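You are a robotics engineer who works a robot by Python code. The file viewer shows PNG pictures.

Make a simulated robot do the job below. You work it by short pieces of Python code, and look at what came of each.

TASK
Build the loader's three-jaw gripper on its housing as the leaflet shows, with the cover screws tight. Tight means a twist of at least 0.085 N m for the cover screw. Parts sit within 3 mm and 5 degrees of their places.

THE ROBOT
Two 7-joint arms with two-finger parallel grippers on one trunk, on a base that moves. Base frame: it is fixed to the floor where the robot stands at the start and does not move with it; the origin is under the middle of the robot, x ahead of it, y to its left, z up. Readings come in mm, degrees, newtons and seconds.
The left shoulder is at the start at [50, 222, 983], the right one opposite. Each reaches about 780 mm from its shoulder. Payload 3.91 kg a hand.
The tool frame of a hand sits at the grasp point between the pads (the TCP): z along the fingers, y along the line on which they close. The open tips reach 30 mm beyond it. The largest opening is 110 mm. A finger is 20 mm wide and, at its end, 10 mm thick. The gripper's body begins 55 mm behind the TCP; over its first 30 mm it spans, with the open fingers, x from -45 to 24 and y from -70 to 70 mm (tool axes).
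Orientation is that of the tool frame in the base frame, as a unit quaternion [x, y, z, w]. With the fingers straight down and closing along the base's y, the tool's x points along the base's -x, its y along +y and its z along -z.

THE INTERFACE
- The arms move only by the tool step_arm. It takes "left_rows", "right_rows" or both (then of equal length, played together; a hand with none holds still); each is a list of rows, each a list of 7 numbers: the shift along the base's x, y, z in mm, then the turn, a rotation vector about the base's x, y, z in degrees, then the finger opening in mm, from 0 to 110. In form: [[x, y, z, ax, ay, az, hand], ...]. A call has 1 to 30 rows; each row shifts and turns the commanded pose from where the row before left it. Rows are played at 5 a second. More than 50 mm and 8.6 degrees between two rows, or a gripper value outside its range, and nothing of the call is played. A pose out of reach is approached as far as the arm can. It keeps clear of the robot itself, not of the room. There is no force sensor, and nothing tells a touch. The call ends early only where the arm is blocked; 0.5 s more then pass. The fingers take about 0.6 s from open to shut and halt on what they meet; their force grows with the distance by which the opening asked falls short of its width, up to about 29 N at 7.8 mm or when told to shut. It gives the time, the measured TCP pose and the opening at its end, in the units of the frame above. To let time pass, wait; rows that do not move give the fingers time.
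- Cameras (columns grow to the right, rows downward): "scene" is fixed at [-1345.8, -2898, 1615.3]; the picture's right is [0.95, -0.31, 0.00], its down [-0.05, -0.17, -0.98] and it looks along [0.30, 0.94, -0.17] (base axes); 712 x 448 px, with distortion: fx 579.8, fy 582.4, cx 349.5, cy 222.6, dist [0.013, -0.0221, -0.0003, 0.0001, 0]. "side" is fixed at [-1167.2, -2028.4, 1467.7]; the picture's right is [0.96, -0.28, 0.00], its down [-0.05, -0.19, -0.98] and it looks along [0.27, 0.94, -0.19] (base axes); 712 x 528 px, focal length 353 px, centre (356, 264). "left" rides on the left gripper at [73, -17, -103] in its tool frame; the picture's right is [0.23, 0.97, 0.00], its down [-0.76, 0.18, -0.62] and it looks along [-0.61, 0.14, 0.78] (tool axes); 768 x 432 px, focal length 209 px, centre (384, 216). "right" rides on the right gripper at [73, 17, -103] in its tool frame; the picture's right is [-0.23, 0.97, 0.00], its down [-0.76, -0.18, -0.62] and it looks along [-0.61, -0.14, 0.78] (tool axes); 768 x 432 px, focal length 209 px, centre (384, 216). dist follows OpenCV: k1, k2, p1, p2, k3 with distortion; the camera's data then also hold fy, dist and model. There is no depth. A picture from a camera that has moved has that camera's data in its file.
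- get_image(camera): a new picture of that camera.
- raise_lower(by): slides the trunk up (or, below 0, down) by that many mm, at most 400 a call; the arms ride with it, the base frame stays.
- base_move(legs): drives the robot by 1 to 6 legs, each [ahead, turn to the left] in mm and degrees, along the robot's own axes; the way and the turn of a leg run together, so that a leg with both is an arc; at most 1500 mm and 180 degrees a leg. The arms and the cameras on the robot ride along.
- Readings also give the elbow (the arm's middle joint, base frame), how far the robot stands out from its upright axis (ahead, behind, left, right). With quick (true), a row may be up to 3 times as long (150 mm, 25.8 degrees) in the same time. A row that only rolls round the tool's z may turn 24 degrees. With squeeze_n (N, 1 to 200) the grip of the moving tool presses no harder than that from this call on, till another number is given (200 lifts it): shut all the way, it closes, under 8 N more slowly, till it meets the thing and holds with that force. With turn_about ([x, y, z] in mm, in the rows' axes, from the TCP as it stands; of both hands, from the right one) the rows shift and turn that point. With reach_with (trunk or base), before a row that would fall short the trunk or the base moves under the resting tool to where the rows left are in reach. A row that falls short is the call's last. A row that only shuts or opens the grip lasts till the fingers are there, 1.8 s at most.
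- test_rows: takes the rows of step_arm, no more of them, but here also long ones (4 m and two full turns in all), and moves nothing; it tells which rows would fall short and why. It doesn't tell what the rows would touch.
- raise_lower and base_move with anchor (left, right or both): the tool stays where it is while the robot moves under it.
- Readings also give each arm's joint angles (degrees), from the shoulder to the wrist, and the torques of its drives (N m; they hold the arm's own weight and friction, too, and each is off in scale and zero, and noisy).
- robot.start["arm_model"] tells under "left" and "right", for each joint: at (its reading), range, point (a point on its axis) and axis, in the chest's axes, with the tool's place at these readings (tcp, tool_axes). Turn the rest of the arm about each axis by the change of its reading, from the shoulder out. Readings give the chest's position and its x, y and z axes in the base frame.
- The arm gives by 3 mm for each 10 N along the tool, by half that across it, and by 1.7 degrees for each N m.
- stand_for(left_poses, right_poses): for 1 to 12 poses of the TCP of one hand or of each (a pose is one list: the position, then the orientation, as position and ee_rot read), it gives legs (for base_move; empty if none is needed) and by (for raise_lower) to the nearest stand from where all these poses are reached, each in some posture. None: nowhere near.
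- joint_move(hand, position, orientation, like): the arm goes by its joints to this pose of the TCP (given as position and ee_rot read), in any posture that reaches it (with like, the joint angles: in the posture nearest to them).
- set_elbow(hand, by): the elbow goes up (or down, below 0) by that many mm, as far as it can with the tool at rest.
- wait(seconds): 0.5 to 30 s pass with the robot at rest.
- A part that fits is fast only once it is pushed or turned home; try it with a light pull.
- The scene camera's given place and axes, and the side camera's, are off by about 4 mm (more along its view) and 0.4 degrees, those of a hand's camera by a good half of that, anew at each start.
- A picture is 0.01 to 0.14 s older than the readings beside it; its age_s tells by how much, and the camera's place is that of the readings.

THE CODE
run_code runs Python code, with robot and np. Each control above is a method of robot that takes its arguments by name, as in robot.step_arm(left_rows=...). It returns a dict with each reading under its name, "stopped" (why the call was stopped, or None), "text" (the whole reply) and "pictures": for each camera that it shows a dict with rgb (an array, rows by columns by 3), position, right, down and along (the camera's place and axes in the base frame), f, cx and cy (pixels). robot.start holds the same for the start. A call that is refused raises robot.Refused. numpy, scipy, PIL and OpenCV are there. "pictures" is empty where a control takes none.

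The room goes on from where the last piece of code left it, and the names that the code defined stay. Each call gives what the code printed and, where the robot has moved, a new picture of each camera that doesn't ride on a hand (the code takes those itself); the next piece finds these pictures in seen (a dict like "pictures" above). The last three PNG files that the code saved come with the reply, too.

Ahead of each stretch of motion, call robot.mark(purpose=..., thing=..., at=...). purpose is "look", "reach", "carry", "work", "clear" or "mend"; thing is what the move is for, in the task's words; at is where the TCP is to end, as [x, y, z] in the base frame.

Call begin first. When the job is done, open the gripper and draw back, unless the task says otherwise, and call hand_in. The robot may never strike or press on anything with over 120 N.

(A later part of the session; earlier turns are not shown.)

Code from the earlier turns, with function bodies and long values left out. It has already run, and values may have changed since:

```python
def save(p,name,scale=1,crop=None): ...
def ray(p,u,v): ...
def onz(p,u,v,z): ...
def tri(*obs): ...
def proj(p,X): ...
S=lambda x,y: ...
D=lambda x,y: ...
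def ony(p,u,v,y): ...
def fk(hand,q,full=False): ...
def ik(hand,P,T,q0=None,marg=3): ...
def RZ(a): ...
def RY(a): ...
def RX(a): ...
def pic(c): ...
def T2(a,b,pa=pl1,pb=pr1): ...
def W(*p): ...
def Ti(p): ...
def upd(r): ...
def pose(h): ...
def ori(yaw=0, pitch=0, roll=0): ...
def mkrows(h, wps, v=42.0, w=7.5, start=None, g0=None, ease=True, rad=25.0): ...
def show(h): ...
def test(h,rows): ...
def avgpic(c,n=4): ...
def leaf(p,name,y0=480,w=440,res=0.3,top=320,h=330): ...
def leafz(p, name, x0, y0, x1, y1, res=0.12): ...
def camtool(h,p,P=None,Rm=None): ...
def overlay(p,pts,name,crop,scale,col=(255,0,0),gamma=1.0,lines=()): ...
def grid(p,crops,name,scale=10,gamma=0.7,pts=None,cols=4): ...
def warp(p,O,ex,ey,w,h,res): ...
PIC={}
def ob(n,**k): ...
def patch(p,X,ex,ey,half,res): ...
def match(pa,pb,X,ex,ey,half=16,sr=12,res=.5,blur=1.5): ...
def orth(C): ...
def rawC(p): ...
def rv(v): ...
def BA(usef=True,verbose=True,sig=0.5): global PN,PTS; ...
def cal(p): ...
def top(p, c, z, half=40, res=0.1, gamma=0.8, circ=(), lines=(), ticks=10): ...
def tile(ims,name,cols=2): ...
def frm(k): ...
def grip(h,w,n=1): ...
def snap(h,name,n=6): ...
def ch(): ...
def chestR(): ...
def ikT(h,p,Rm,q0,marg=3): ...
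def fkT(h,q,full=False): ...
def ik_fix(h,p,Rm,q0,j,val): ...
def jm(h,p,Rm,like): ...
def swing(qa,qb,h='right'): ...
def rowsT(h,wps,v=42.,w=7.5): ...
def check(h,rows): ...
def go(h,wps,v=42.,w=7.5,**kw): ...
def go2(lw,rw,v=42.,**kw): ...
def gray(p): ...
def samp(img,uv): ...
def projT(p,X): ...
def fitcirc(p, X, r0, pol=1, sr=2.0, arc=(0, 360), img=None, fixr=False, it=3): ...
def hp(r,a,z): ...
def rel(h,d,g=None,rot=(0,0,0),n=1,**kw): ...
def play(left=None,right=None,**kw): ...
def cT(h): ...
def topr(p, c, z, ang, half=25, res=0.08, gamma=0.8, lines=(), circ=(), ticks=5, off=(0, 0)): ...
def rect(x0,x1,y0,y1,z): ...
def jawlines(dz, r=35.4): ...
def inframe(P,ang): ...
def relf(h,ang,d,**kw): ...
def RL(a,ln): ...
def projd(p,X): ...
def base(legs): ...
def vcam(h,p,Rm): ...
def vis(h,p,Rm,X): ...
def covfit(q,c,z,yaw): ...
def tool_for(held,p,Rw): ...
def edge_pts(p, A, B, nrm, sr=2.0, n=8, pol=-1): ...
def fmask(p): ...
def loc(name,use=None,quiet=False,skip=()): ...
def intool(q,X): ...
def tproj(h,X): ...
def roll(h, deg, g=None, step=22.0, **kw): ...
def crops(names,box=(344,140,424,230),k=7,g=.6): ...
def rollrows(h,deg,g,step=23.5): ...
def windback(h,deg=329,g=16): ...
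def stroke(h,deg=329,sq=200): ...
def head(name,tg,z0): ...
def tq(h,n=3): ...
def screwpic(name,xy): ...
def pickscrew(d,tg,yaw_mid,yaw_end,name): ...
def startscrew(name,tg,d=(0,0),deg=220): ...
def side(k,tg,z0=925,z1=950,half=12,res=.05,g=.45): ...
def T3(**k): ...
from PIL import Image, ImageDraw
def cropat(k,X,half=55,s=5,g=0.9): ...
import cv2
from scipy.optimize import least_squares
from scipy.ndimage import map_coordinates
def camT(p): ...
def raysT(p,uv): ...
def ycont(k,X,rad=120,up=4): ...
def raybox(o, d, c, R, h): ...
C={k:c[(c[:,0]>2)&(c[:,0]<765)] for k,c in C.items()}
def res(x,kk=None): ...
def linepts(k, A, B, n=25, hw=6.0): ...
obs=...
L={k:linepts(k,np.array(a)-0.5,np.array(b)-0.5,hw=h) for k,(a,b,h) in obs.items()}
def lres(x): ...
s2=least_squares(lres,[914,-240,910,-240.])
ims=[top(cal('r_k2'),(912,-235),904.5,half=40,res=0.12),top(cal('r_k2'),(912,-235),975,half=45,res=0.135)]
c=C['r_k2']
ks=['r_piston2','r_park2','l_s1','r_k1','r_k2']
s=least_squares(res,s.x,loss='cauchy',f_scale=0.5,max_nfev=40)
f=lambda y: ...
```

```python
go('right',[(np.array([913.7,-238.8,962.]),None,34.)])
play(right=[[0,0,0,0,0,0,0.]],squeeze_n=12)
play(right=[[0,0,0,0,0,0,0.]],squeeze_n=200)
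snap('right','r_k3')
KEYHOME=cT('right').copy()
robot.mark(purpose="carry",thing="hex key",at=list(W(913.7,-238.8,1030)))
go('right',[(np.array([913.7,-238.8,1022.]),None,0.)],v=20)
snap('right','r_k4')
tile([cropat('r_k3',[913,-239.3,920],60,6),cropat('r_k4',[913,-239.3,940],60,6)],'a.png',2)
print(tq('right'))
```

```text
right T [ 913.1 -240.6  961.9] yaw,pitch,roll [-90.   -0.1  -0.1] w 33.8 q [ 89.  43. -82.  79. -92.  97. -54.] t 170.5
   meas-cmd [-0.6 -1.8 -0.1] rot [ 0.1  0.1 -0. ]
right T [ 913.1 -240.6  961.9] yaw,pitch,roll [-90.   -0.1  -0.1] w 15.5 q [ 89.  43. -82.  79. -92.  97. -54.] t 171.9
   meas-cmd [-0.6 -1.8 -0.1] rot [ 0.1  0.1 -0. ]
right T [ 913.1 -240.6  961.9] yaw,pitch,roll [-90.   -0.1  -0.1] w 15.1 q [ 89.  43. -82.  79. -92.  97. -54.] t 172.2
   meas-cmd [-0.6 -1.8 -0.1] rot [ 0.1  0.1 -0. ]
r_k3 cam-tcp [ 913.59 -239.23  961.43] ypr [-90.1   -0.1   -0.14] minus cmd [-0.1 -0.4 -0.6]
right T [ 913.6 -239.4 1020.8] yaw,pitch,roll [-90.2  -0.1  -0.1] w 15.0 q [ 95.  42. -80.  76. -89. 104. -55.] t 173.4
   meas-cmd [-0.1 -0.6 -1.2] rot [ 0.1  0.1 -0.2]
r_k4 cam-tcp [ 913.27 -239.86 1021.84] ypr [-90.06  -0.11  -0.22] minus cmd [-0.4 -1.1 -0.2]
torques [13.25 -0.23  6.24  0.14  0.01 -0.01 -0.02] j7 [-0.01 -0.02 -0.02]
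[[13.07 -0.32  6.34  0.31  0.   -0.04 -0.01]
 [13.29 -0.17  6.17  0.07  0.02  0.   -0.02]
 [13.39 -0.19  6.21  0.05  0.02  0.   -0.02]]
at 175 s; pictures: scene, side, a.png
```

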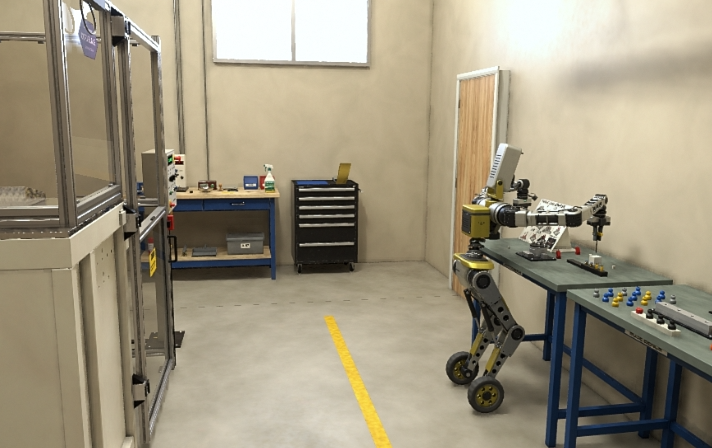

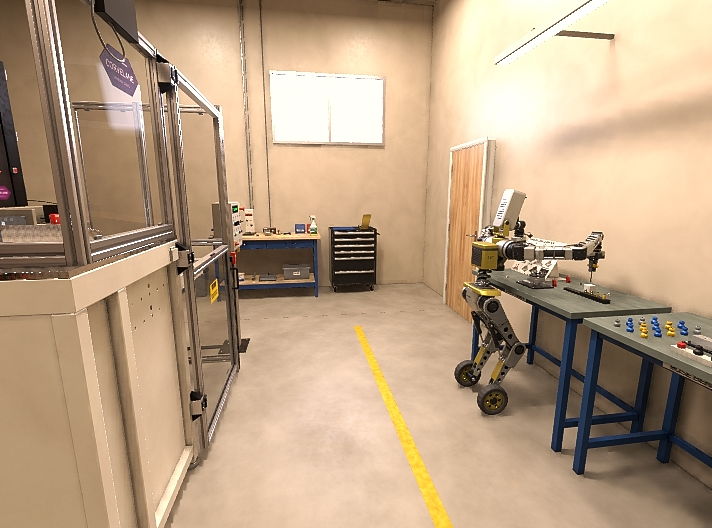

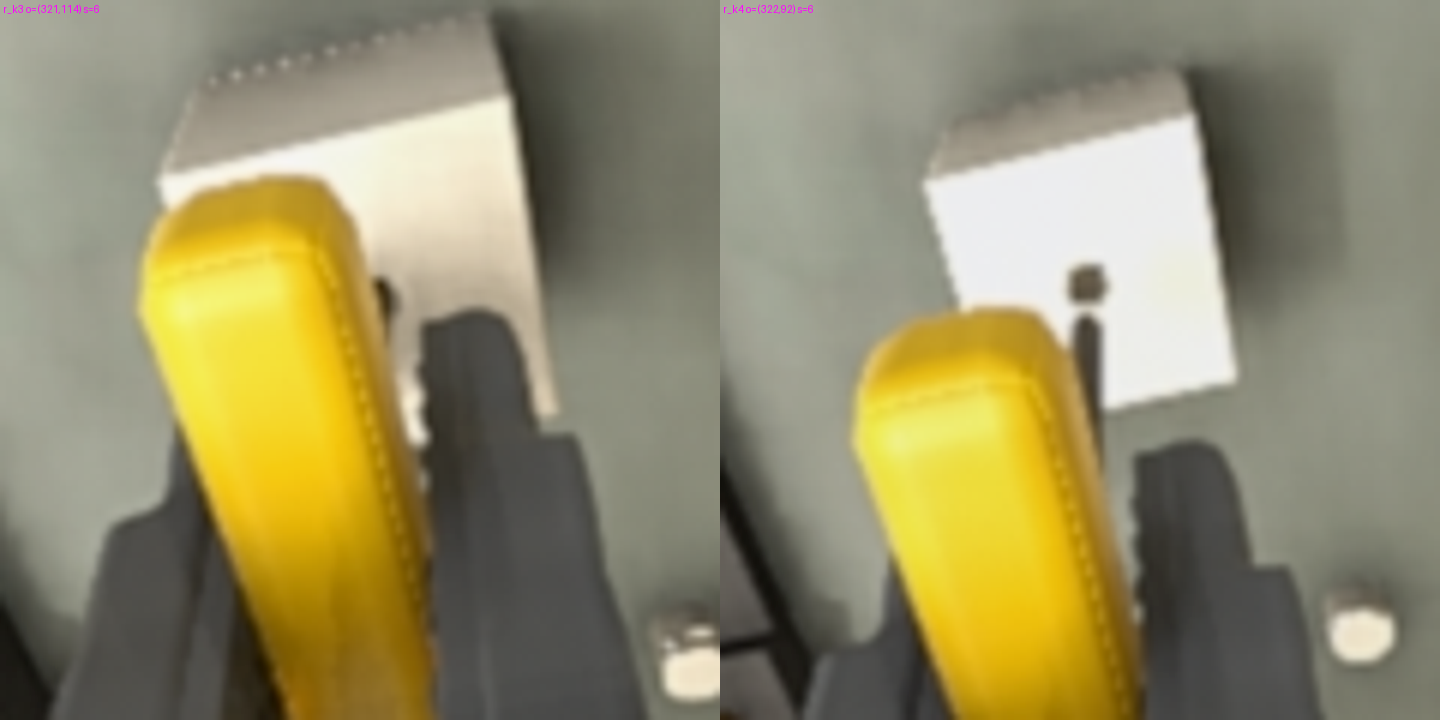

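```python
for z in (85,90,95,100,105): print(z,np.round(np.array(tproj('right',np.array([0,0,z*1.]))).ravel(),2))
def toolcrop(k,h,box=(368,130,398,175),s=20,marks=(),g=0.8):
    im=Image.fromarray(PIC[k]['rgb'].astype(np.uint8)).crop(box).resize(((box[2]-box[0])*s,(box[3]-box[1])*s),Image.BICUBIC)
    im=Image.fromarray(((np.array(im)/255.)**g*255).astype(np.uint8))
    d=ImageDraw.Draw(im)
    for X in marks:
        u,v=np.array(tproj(h,np.array(X,float))).ravel(); u=(u+0.5-box[0])*s; v=(v+0.5-box[1])*s
        d.ellipse((u-2,v-2,u+2,v+2),fill=(255,0,0))
    d.text((3,3),k,fill=(255,0,255))
    return im
mk=[(2.2*np.cos(a),2.2*np.sin(a),95) for a in np.linspace(0,2*np.pi,18)]+[(0,y,z) for z in range(30,100,5) for y in(-2.2,2.2)]
tile([toolcrop('r_k4','right',marks=mk)],'a.png',1)
p=cal('r_k4'); print(fitcirc(p,np.array([913.3,-239.2,904.5]),3.3,pol=1,sr=1.2))
```

```text
85 [382.31 151.62]
90 [382.34 149.52]
95 [382.37 147.51]
100 [382.4  145.57]
105 [382.43 143.71]
(array([ 913.49, -239.86,  904.5 ]), np.float64(3.301700827052164), 0.9583333333333334, 80.2102695504783)
at 175 s; pictures: a.png
```

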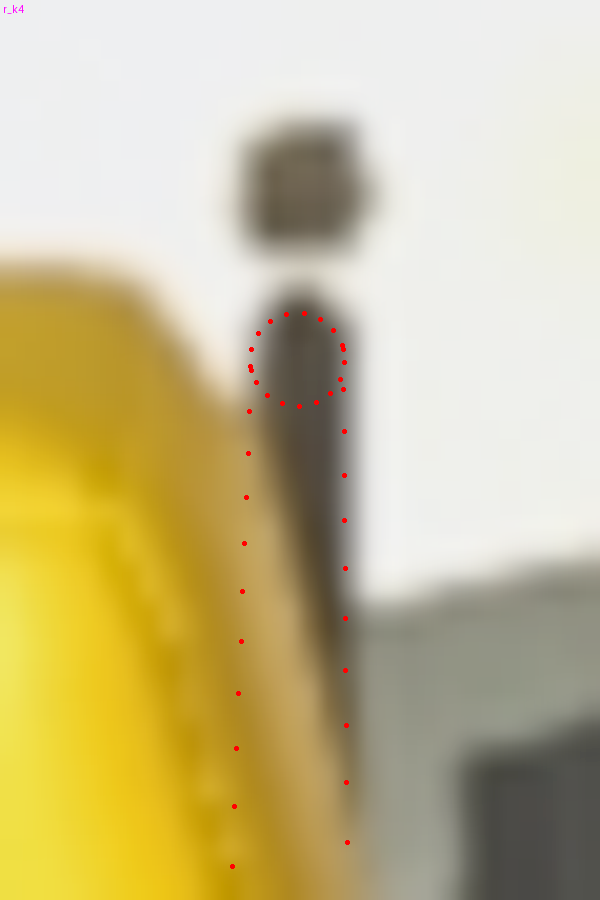

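```python
SCR=[np.array([703.2,-71.7,939.5]),np.array([703.2,-7.7,939.5]),np.array([647.7,-39.7,939.5])]
ims=[]
for k in ['r_u3c','r_v3a','r_v3b','r_v3c','r_k1']:
    try: p=loc(k,quiet=True)
    except Exception as e: p=cal(k)
    if not isinstance(p,dict): print(type(p)); p=cal(k)
    for S in SCR:
        ims.append(top(p,S[:2],939.5,half=8,res=0.05,ticks=5))
tile(ims,'a.png',6)
```

```text
at 175 s; pictures: a.png
```

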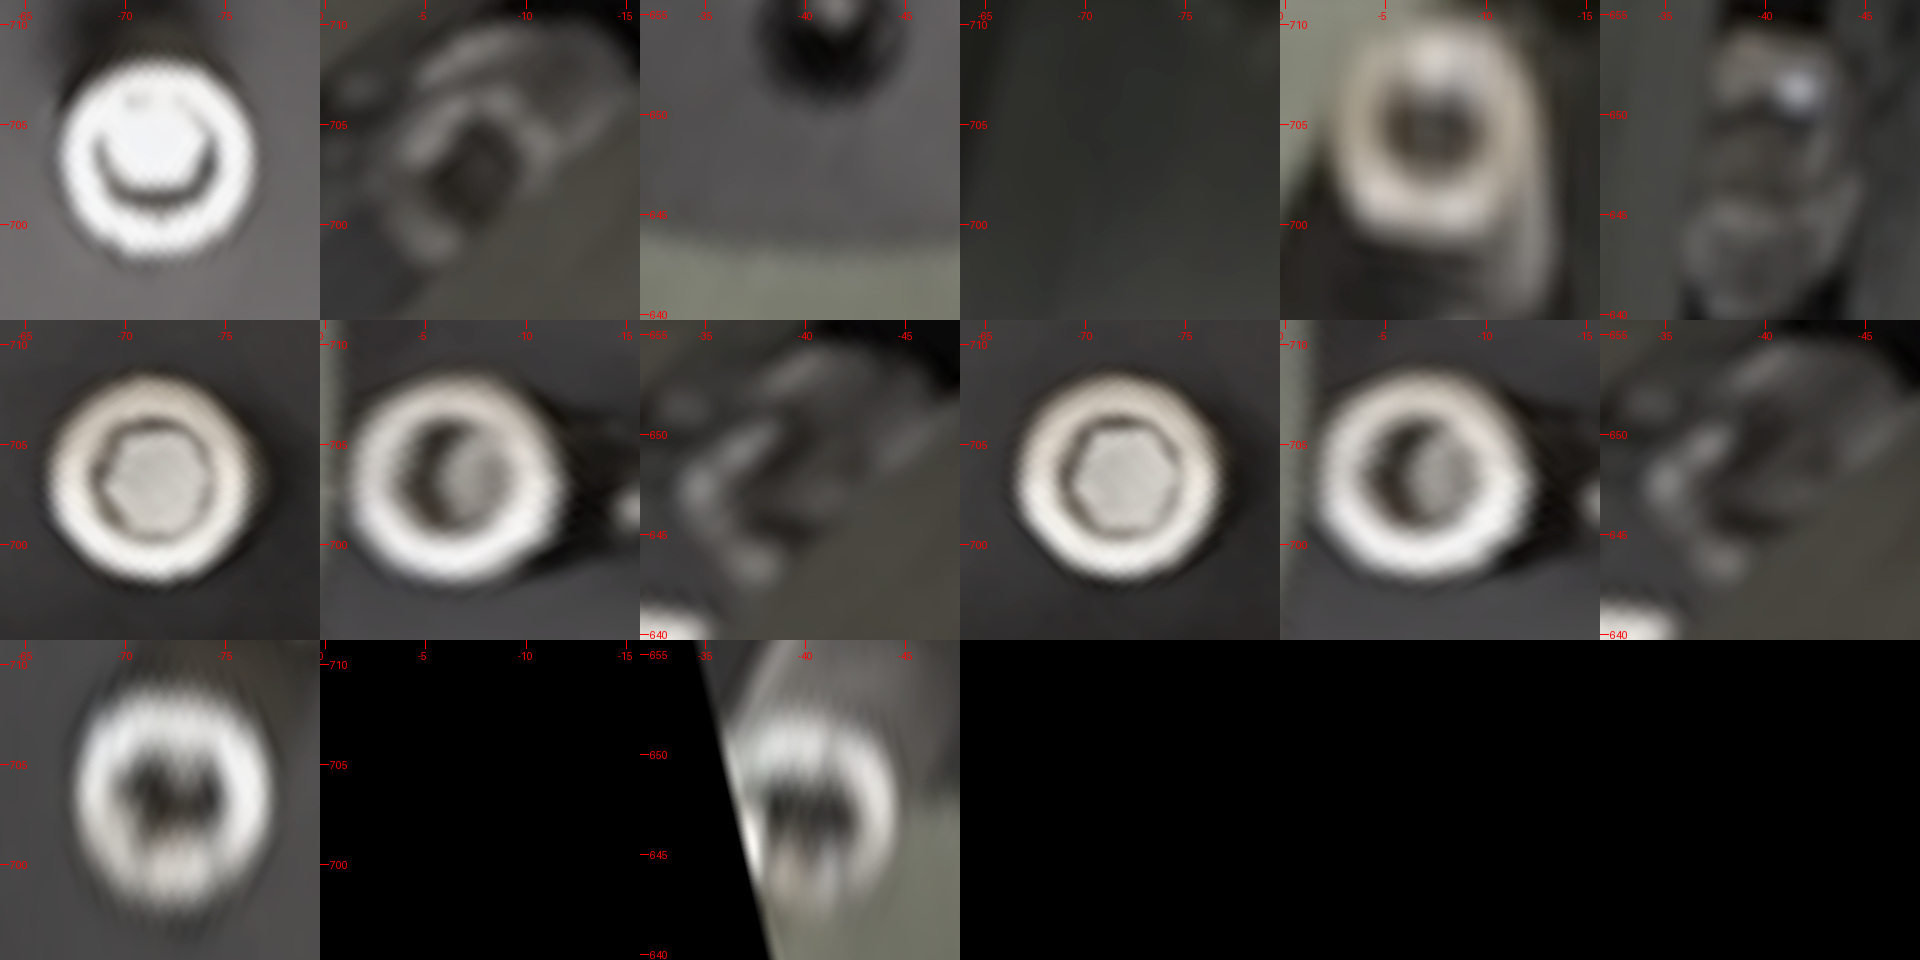

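```python
KT=97.
robot.mark(purpose="carry",thing="hex key",at=list(W(703.2,-71.7,1044.5)))
go('right',[(np.array([860,-196,1050.]),ori(-58),0.),(np.array([712,-78,1058.]),ori(22),0.),(np.array([703.2,-71.4,1044.5]),ori(30),0.)],w=8.3)
snap('right','r_k5'); p=loc('r_k5')
save(PIC['r_k5'],'a.png',2)
mk=[(2.89*np.cos(a),2.89*np.sin(a),KT) for a in np.arange(6)*np.pi/3]
tile([toolcrop('r_k5','right',box=(363,125,403,170),marks=mk,g=0.6)]+[top(p,S[:2],939.5,half=8,res=0.025,ticks=5) for S in SCR],'b.png',2)
```

```text
right T [ 703.2  -73.7 1045.1] yaw,pitch,roll [29.9 -0.2  0.2] w 15.0 q [ 102.   35.  -77.  122.  -71.  101. -119.] t 178.5
   meas-cmd [ 0.  -2.3  0.6] rot [ 0.   0.3 -0.1]
r_k5 cam-tcp [ 703.38  -72.01 1043.84] ypr [29.78 -0.22 -0.01] minus cmd [ 0.2 -0.6 -0.7]
loc r_k5 ['fR', 'fL', 'sR', 'sL', 'pFL', 'pBL', 'pBR'] ['fF', 'fLs', 'fRs', 'sLb', 'sLf', 'sLo', 'sRb', 'sRf', 'sRo'] shift [ 0.07 -0.48 -0.45] rms 0.67 TCP [ 703.37  -72.46 1043.33] minus cmd [ 0.17 -1.06 -1.17]
at 178 s; pictures: scene, side, a.png, b.png
```

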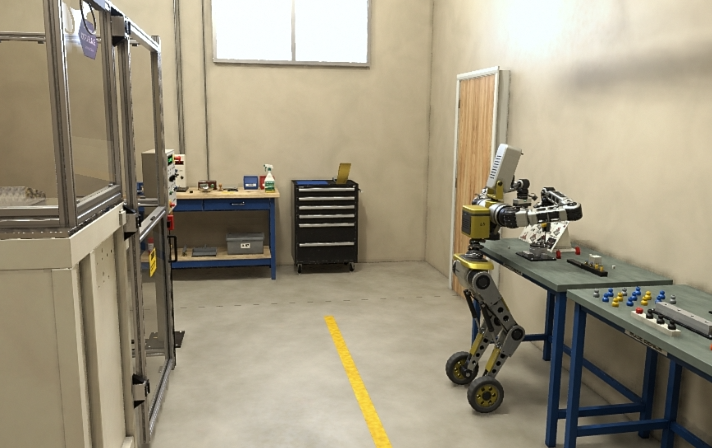

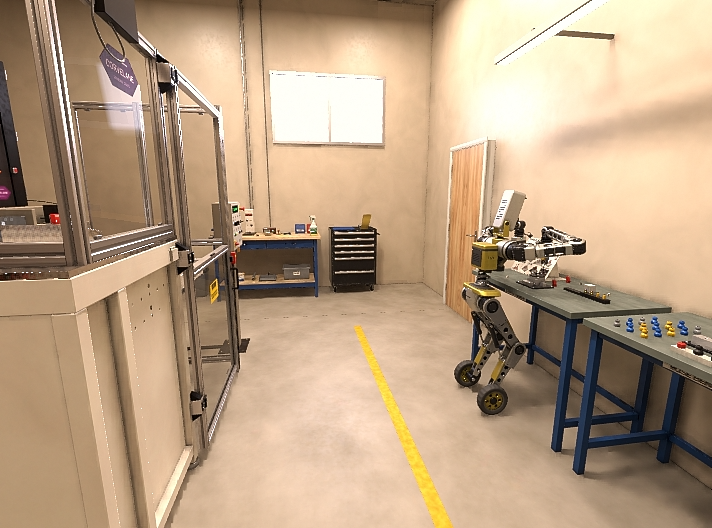

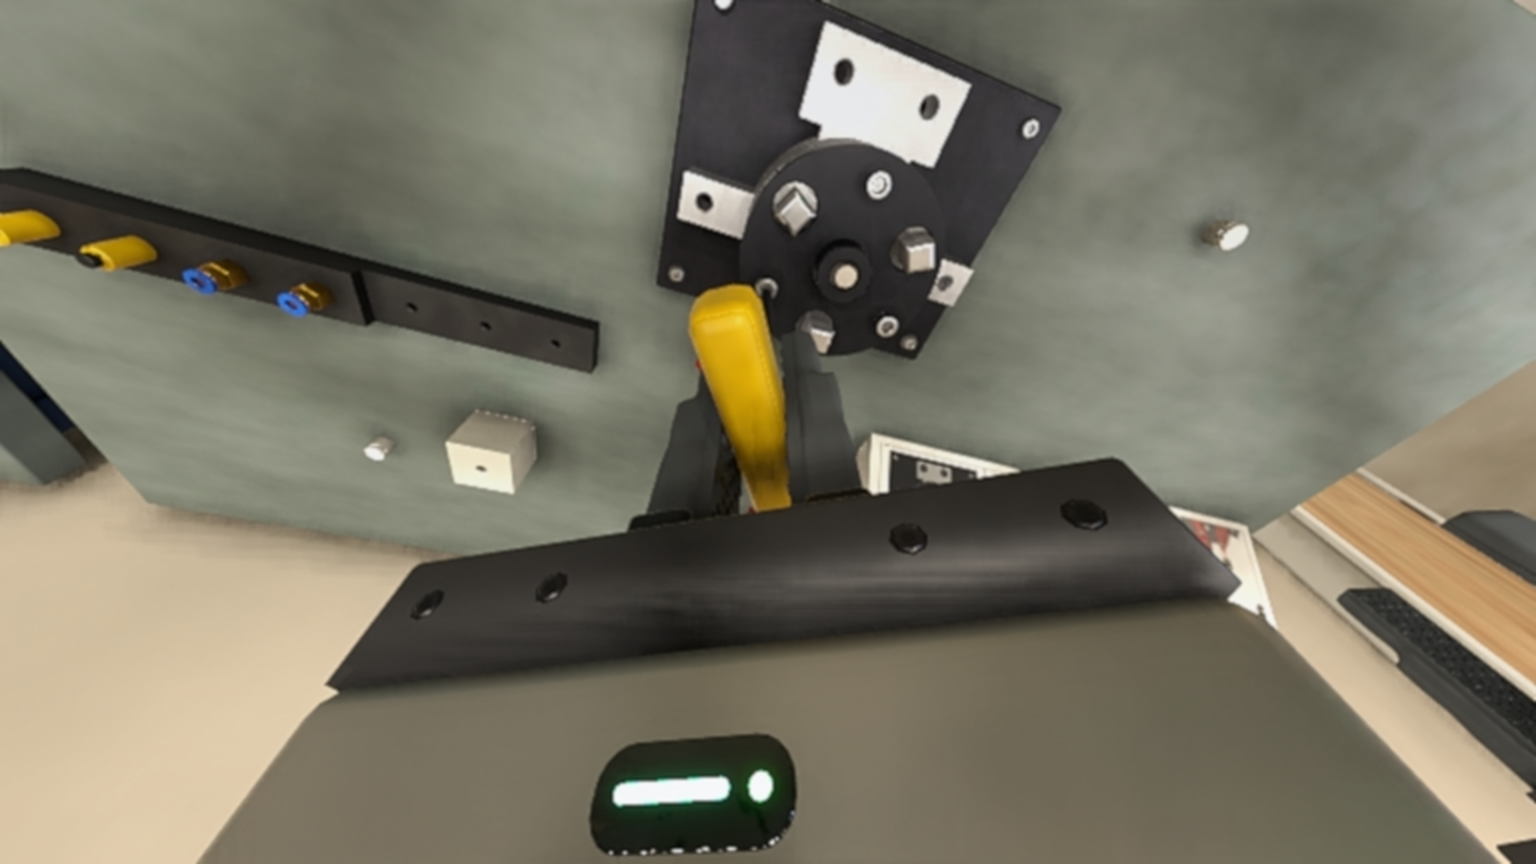

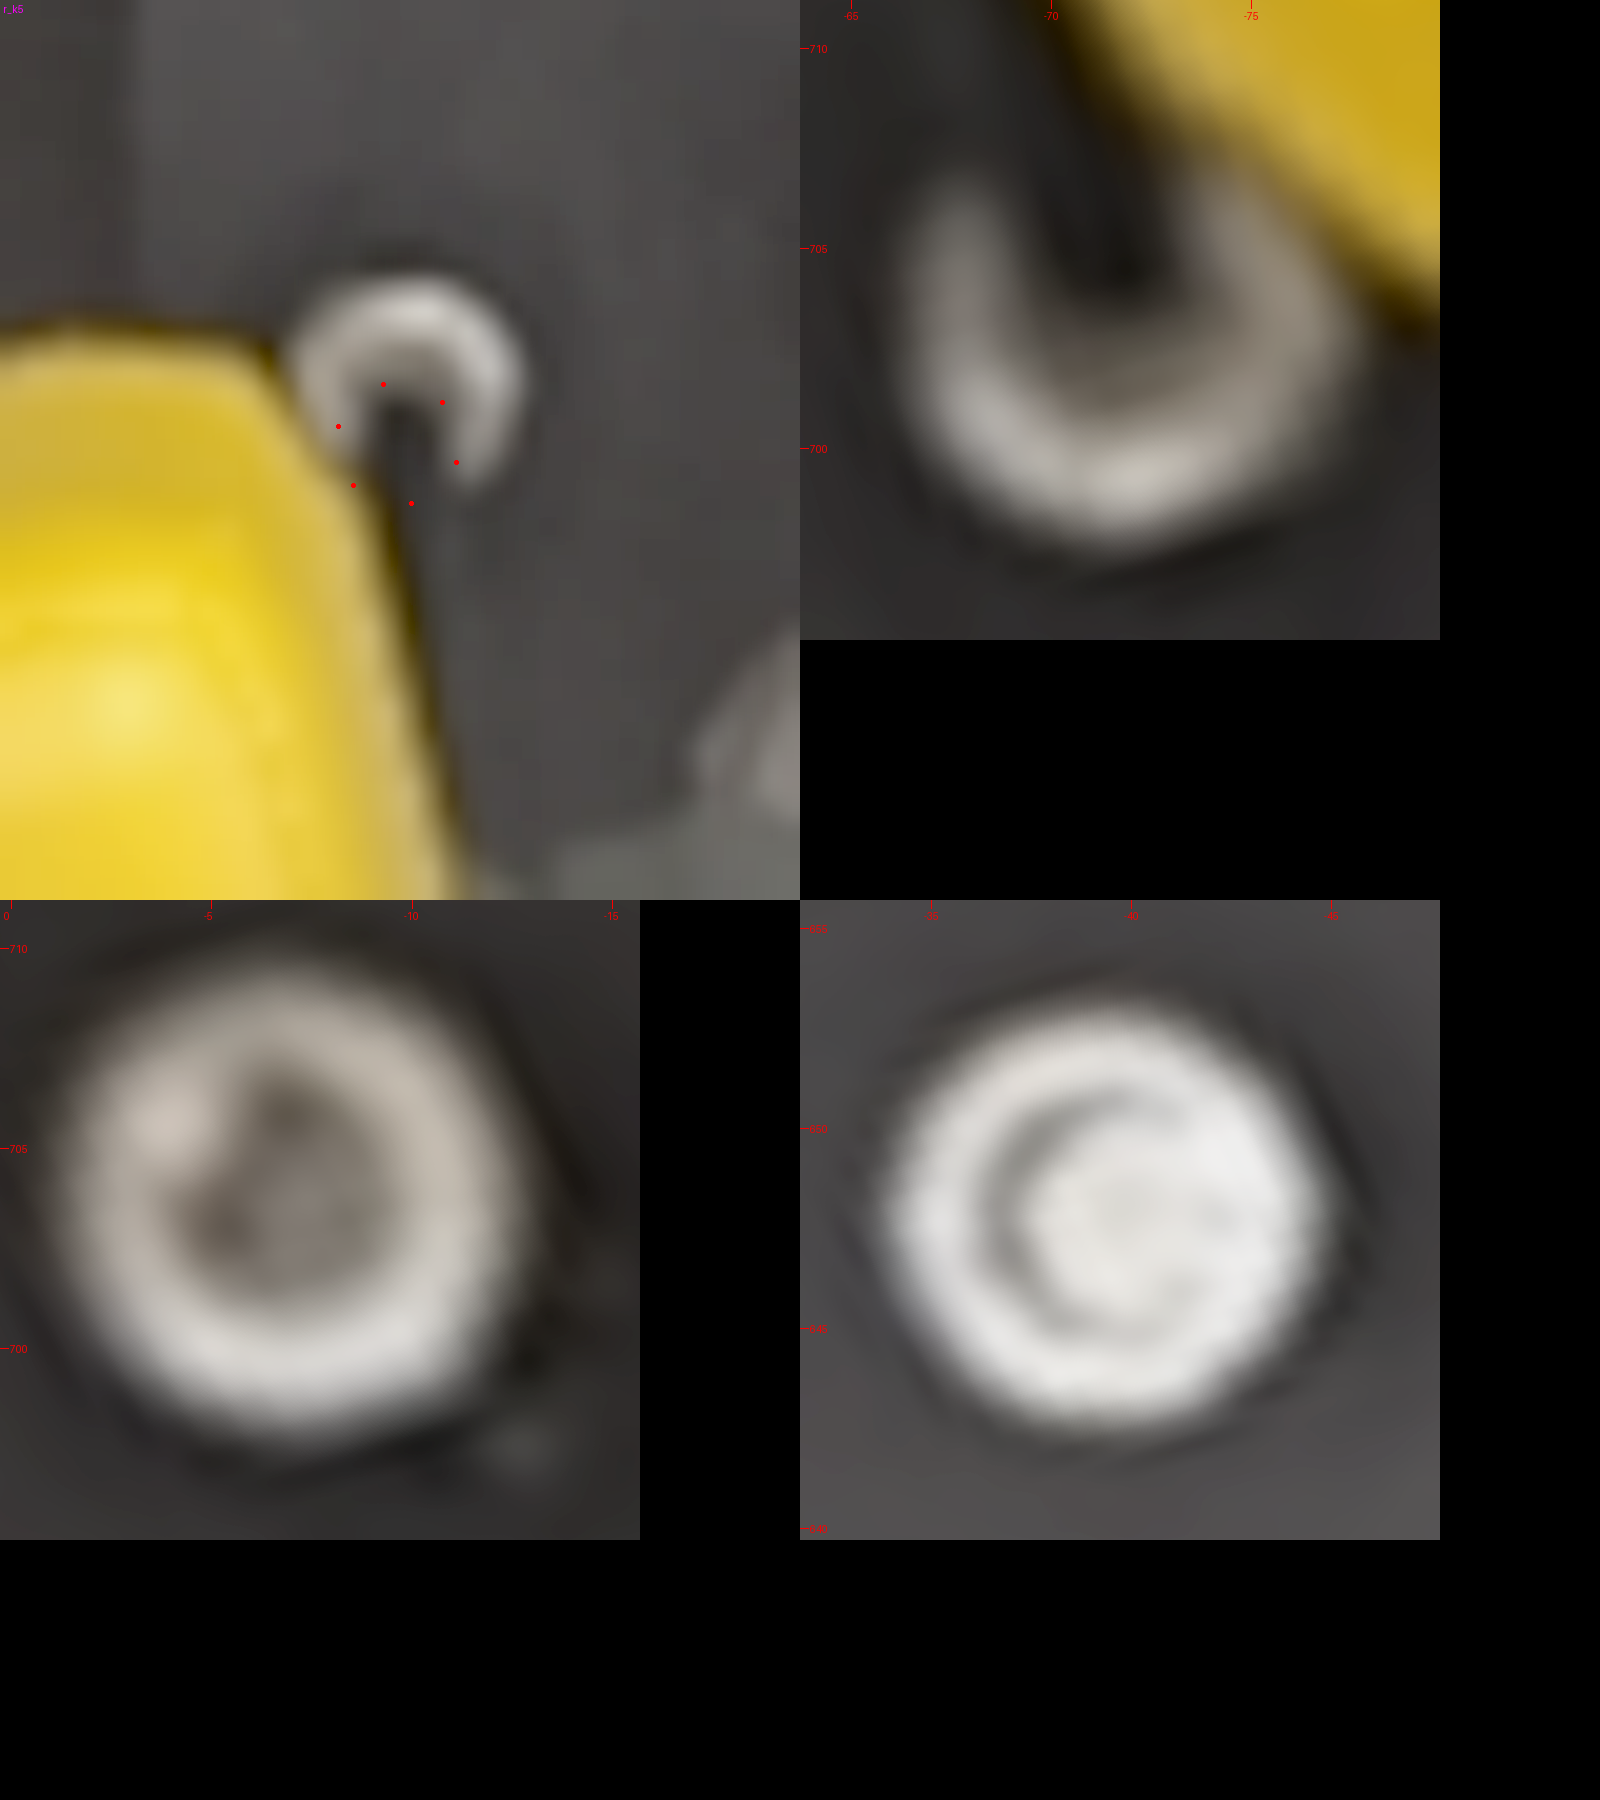

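```python
robot.mark(purpose="work",thing="cover screw",at=list(W(703.0,-70.9,1035)))
go('right',[(np.array([703.0,-70.9,1040.]),None,0.),(np.array([703.0,-70.9,1035.3]),None,0.)],v=3)
snap('right','r_k6'); p=loc('r_k6')
tile([toolcrop(k,'right',box=(363,125,403,170),marks=mk,g=0.6) for k in ('r_k5','r_k6')],'b.png',2)
_=tq('right')
```

```text
right T [ 703.1  -72.1 1037.8] yaw,pitch,roll [29.8 -0.2  0. ] w 15.0 q [ 101.   34.  -78.  123.  -72.  101. -119.] t 179.6
   meas-cmd [ 0.1 -1.2  2.5] rot [-0.1  0.2 -0.2]
r_k6 cam-tcp [ 704.95  -71.84 1038.38] ypr [29.67 -0.19 -0.01] minus cmd [ 1.9 -0.9  3.1]
loc r_k6 ['fR', 'fL', 'sR', 'sL', 'pFL', 'pBL', 'pBR'] ['fF', 'fLs', 'fRs', 'sLb', 'sLf', 'sLo', 'sRb', 'sRf', 'sRo'] shift [-0.19 -0.05 -0.57] rms 0.45 TCP [ 704.13  -71.97 1037.34] minus cmd [ 1.13 -1.07  2.04]
torques [ 8.03 -0.16  3.66 -1.01 -0.14 -0.23 -0.02] j7 [-0.02 -0.02 -0.02]
at 181 s; pictures: scene, side, b.png
```

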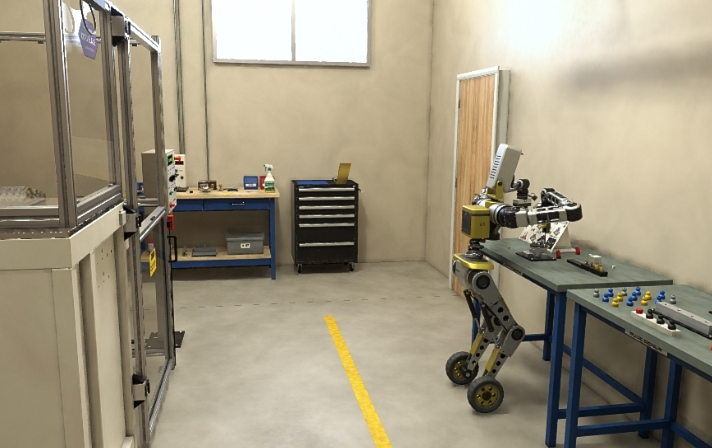

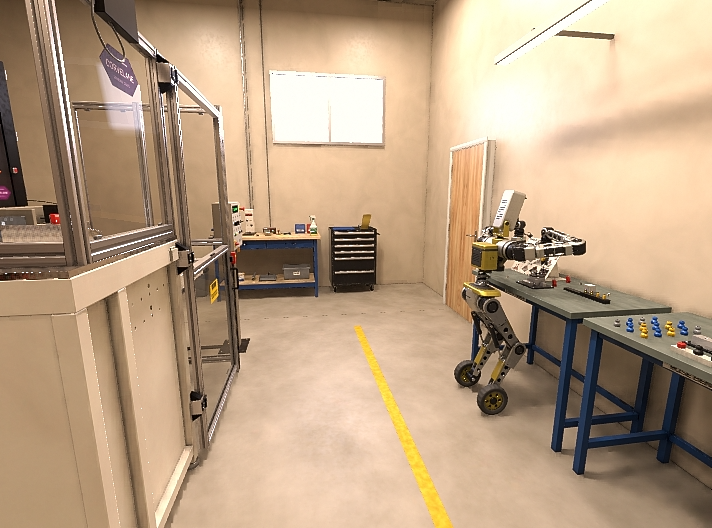

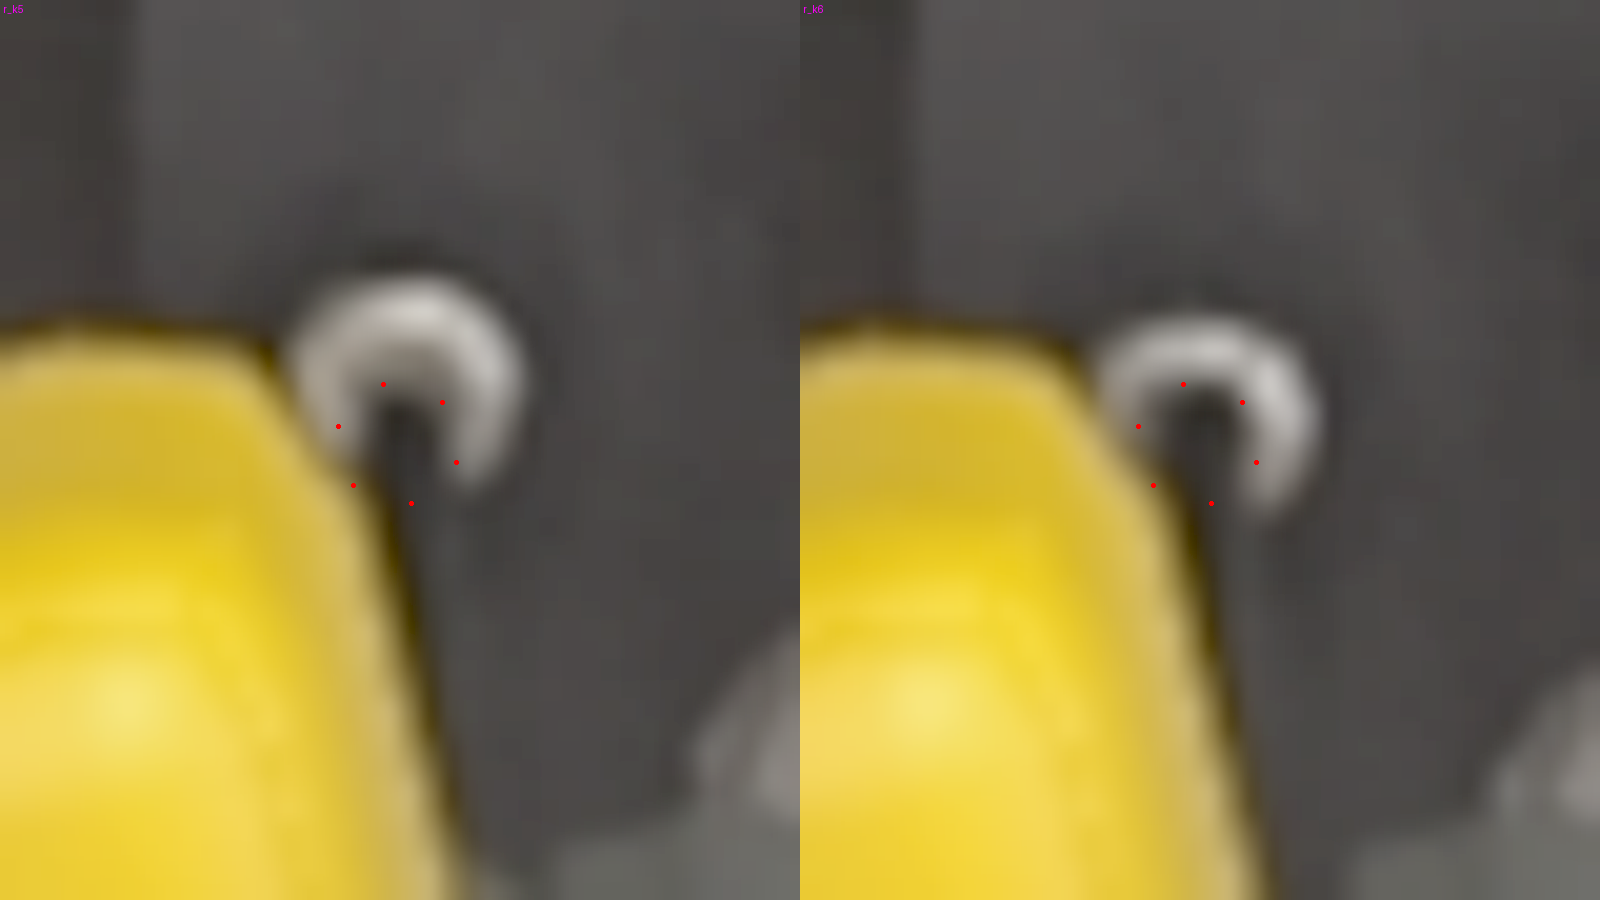

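```python
def turn(h,deg,dz=0.,step=8.,g=0.):
    n=int(np.ceil(abs(deg)/step)); rows=[[0,0,dz/n,0,0,deg/n,g]]*n
    return play(**{h:rows})
def kshow(ks,name='b.png'): tile([toolcrop(k,'right',box=(363,125,403,170),s=12,marks=mk,g=0.6) for k in ks],name,min(4,len(ks)))
turn('right',-36,step=6)
snap('right','r_k7'); p=loc('r_k7'); _=tq('right'); kshow(['r_k6','r_k7'])
```

```text
right T [ 703.3  -73.1 1035.6] yaw,pitch,roll [-6.3 -0.1 -0.2] w 15.0 q [104.  35. -82. 123. -71.  98. -84.] t 182.7
   meas-cmd [ 0.3 -2.2  0.3] rot [-0.2  0.1 -0.3]
r_k7 cam-tcp [ 701.61  -72.45 1036.12] ypr [-6.38 -0.13 -0.24] minus cmd [-1.4 -1.5  0.8]
loc r_k7 ['fR', 'sR', 'sL', 'pFR', 'pBL'] ['fRs', 'sLb', 'sLf', 'sLo', 'sRb', 'sRf', 'sRo'] shift [ 1.47  0.93 -1.  ] rms 0.36 TCP [ 703.14  -71.32 1035.11] minus cmd [ 0.14 -0.42 -0.19]
torques [ 8.93 -0.08  4.73 -1.44 -0.01 -0.05 -0.01] j7 [-0.01 -0.01 -0.01]
at 184 s; pictures: scene, side, b.png
```

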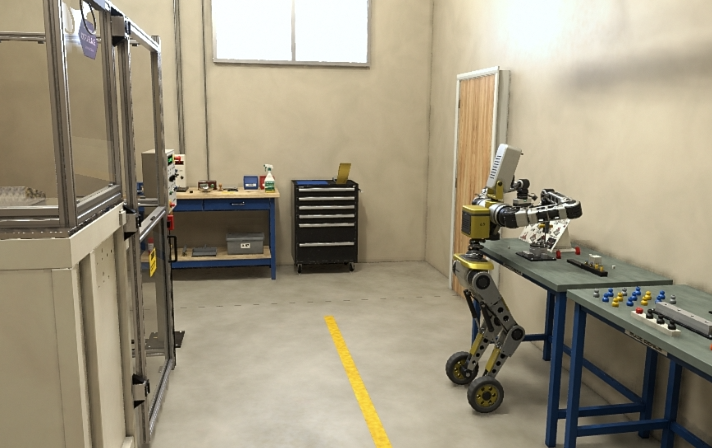

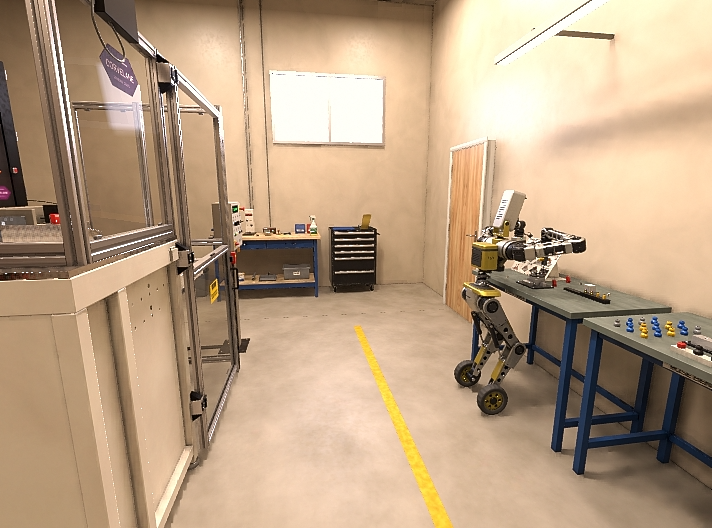

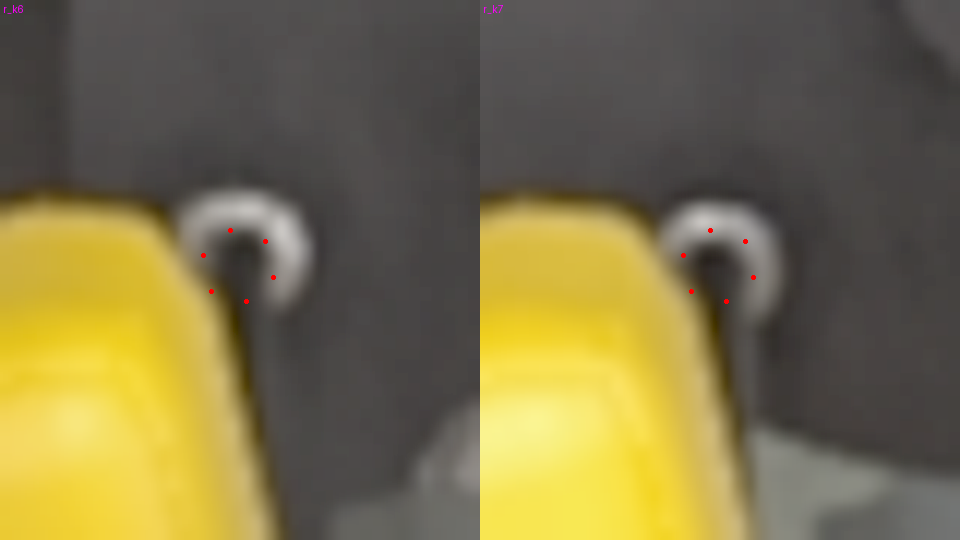

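```python
turn('right',-120,dz=-2.6,step=15)
snap('right','r_k8'); p=loc('r_k8'); _=tq('right'); kshow(['r_k7','r_k8'])
```

```text
right T [ 703.2  -72.8 1035.3] yaw,pitch,roll [-126.2   -0.    -0.4] w 15.0 q [115.  36. -94. 123. -66.  88.  33.] t 186.1
   meas-cmd [ 0.2 -1.9  2.6] rot [ 0.2  0.3 -0.2]
r_k8 cam-tcp [ 703.94  -72.2  1035.15] ypr [-126.33   -0.05   -0.33] minus cmd [ 0.9 -1.3  2.4]
loc r_k8 ['sL', 'pFL', 'pBL', 'pBR'] ['fF', 'fLs', 'sLb', 'sLf', 'sLo', 'sRb'] shift [ 0.3   0.11 -0.41] rms 0.54 TCP [ 704.33  -72.11 1034.7 ] minus cmd [ 1.33 -1.21  2.  ]
torques [ 8.31 -0.43  4.1  -1.99 -0.46 -0.13 -0.  ] j7 [-0.01  0.    0.  ]
at 188 s; pictures: scene, side, b.png
```

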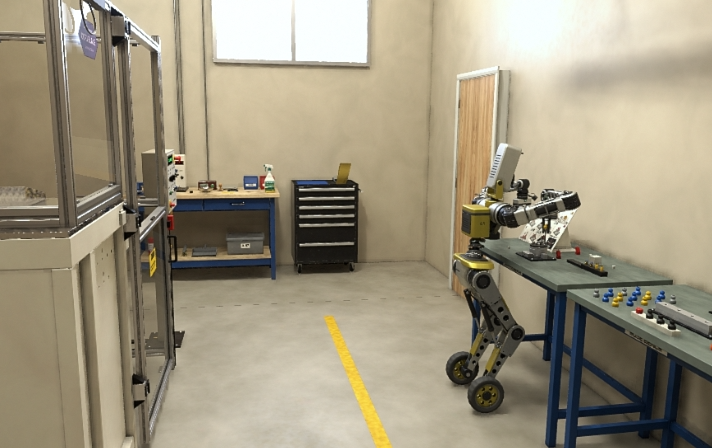

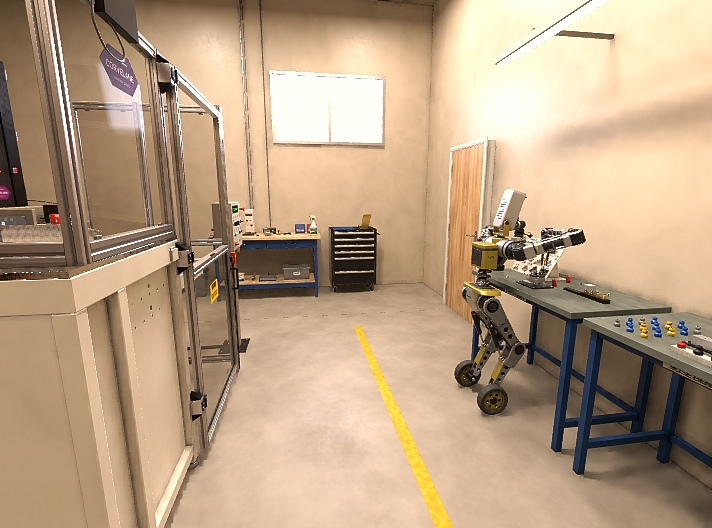

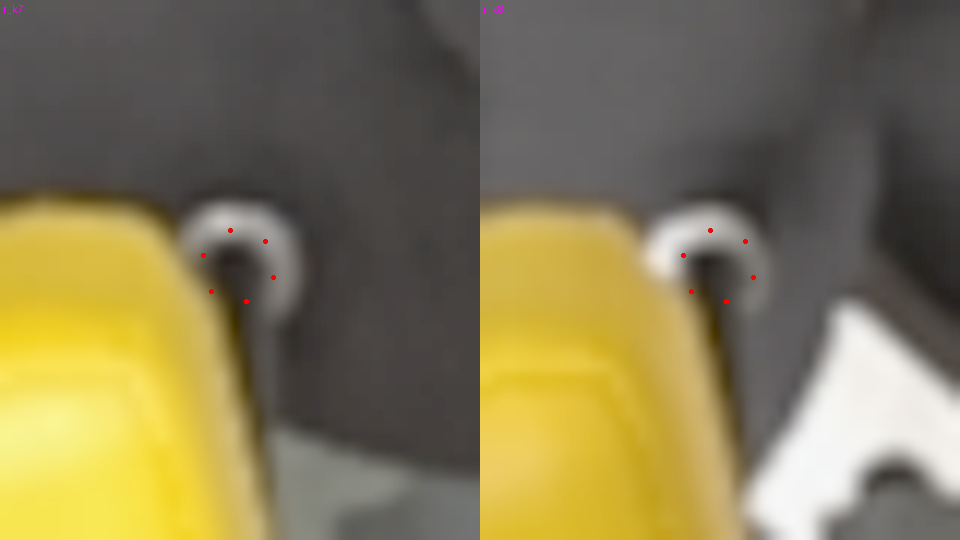

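```python
turn('right',-124,dz=0,step=16)
snap('right','r_k9'); p=loc('r_k9'); _=tq('right'); kshow(['r_k7','r_k8','r_k9']); save(PIC['r_k9'],'a.png',2)
```

```text
right T [ 702.8  -71.7 1035.8] yaw,pitch,roll [109.4  -0.1   0.3] w 15.0 q [ 131.   33. -110.  123.  -59.   76.  151.] t 189.8
   meas-cmd [-0.2 -0.8  3.1] rot [-0.1  0.2 -0.6]
r_k9 cam-tcp [ 702.86  -71.24 1034.79] ypr [109.4    0.1    0.14] minus cmd [-0.1 -0.3  2.1]
loc r_k9 ['fR', 'fL', 'sR', 'pFR', 'pBR'] ['fF', 'fLs', 'fRs', 'sRb', 'sRf', 'sRo'] shift [ 0.99 -0.06  0.06] rms 0.63 TCP [ 703.9   -71.88 1034.43] minus cmd [ 0.9  -0.98  1.73]
torques [ 7.41 -0.99  3.53 -2.05 -0.05 -0.08 -0.01] j7 [ 0.   -0.01 -0.02]
at 191 s; pictures: scene, side, b.png, a.png
```

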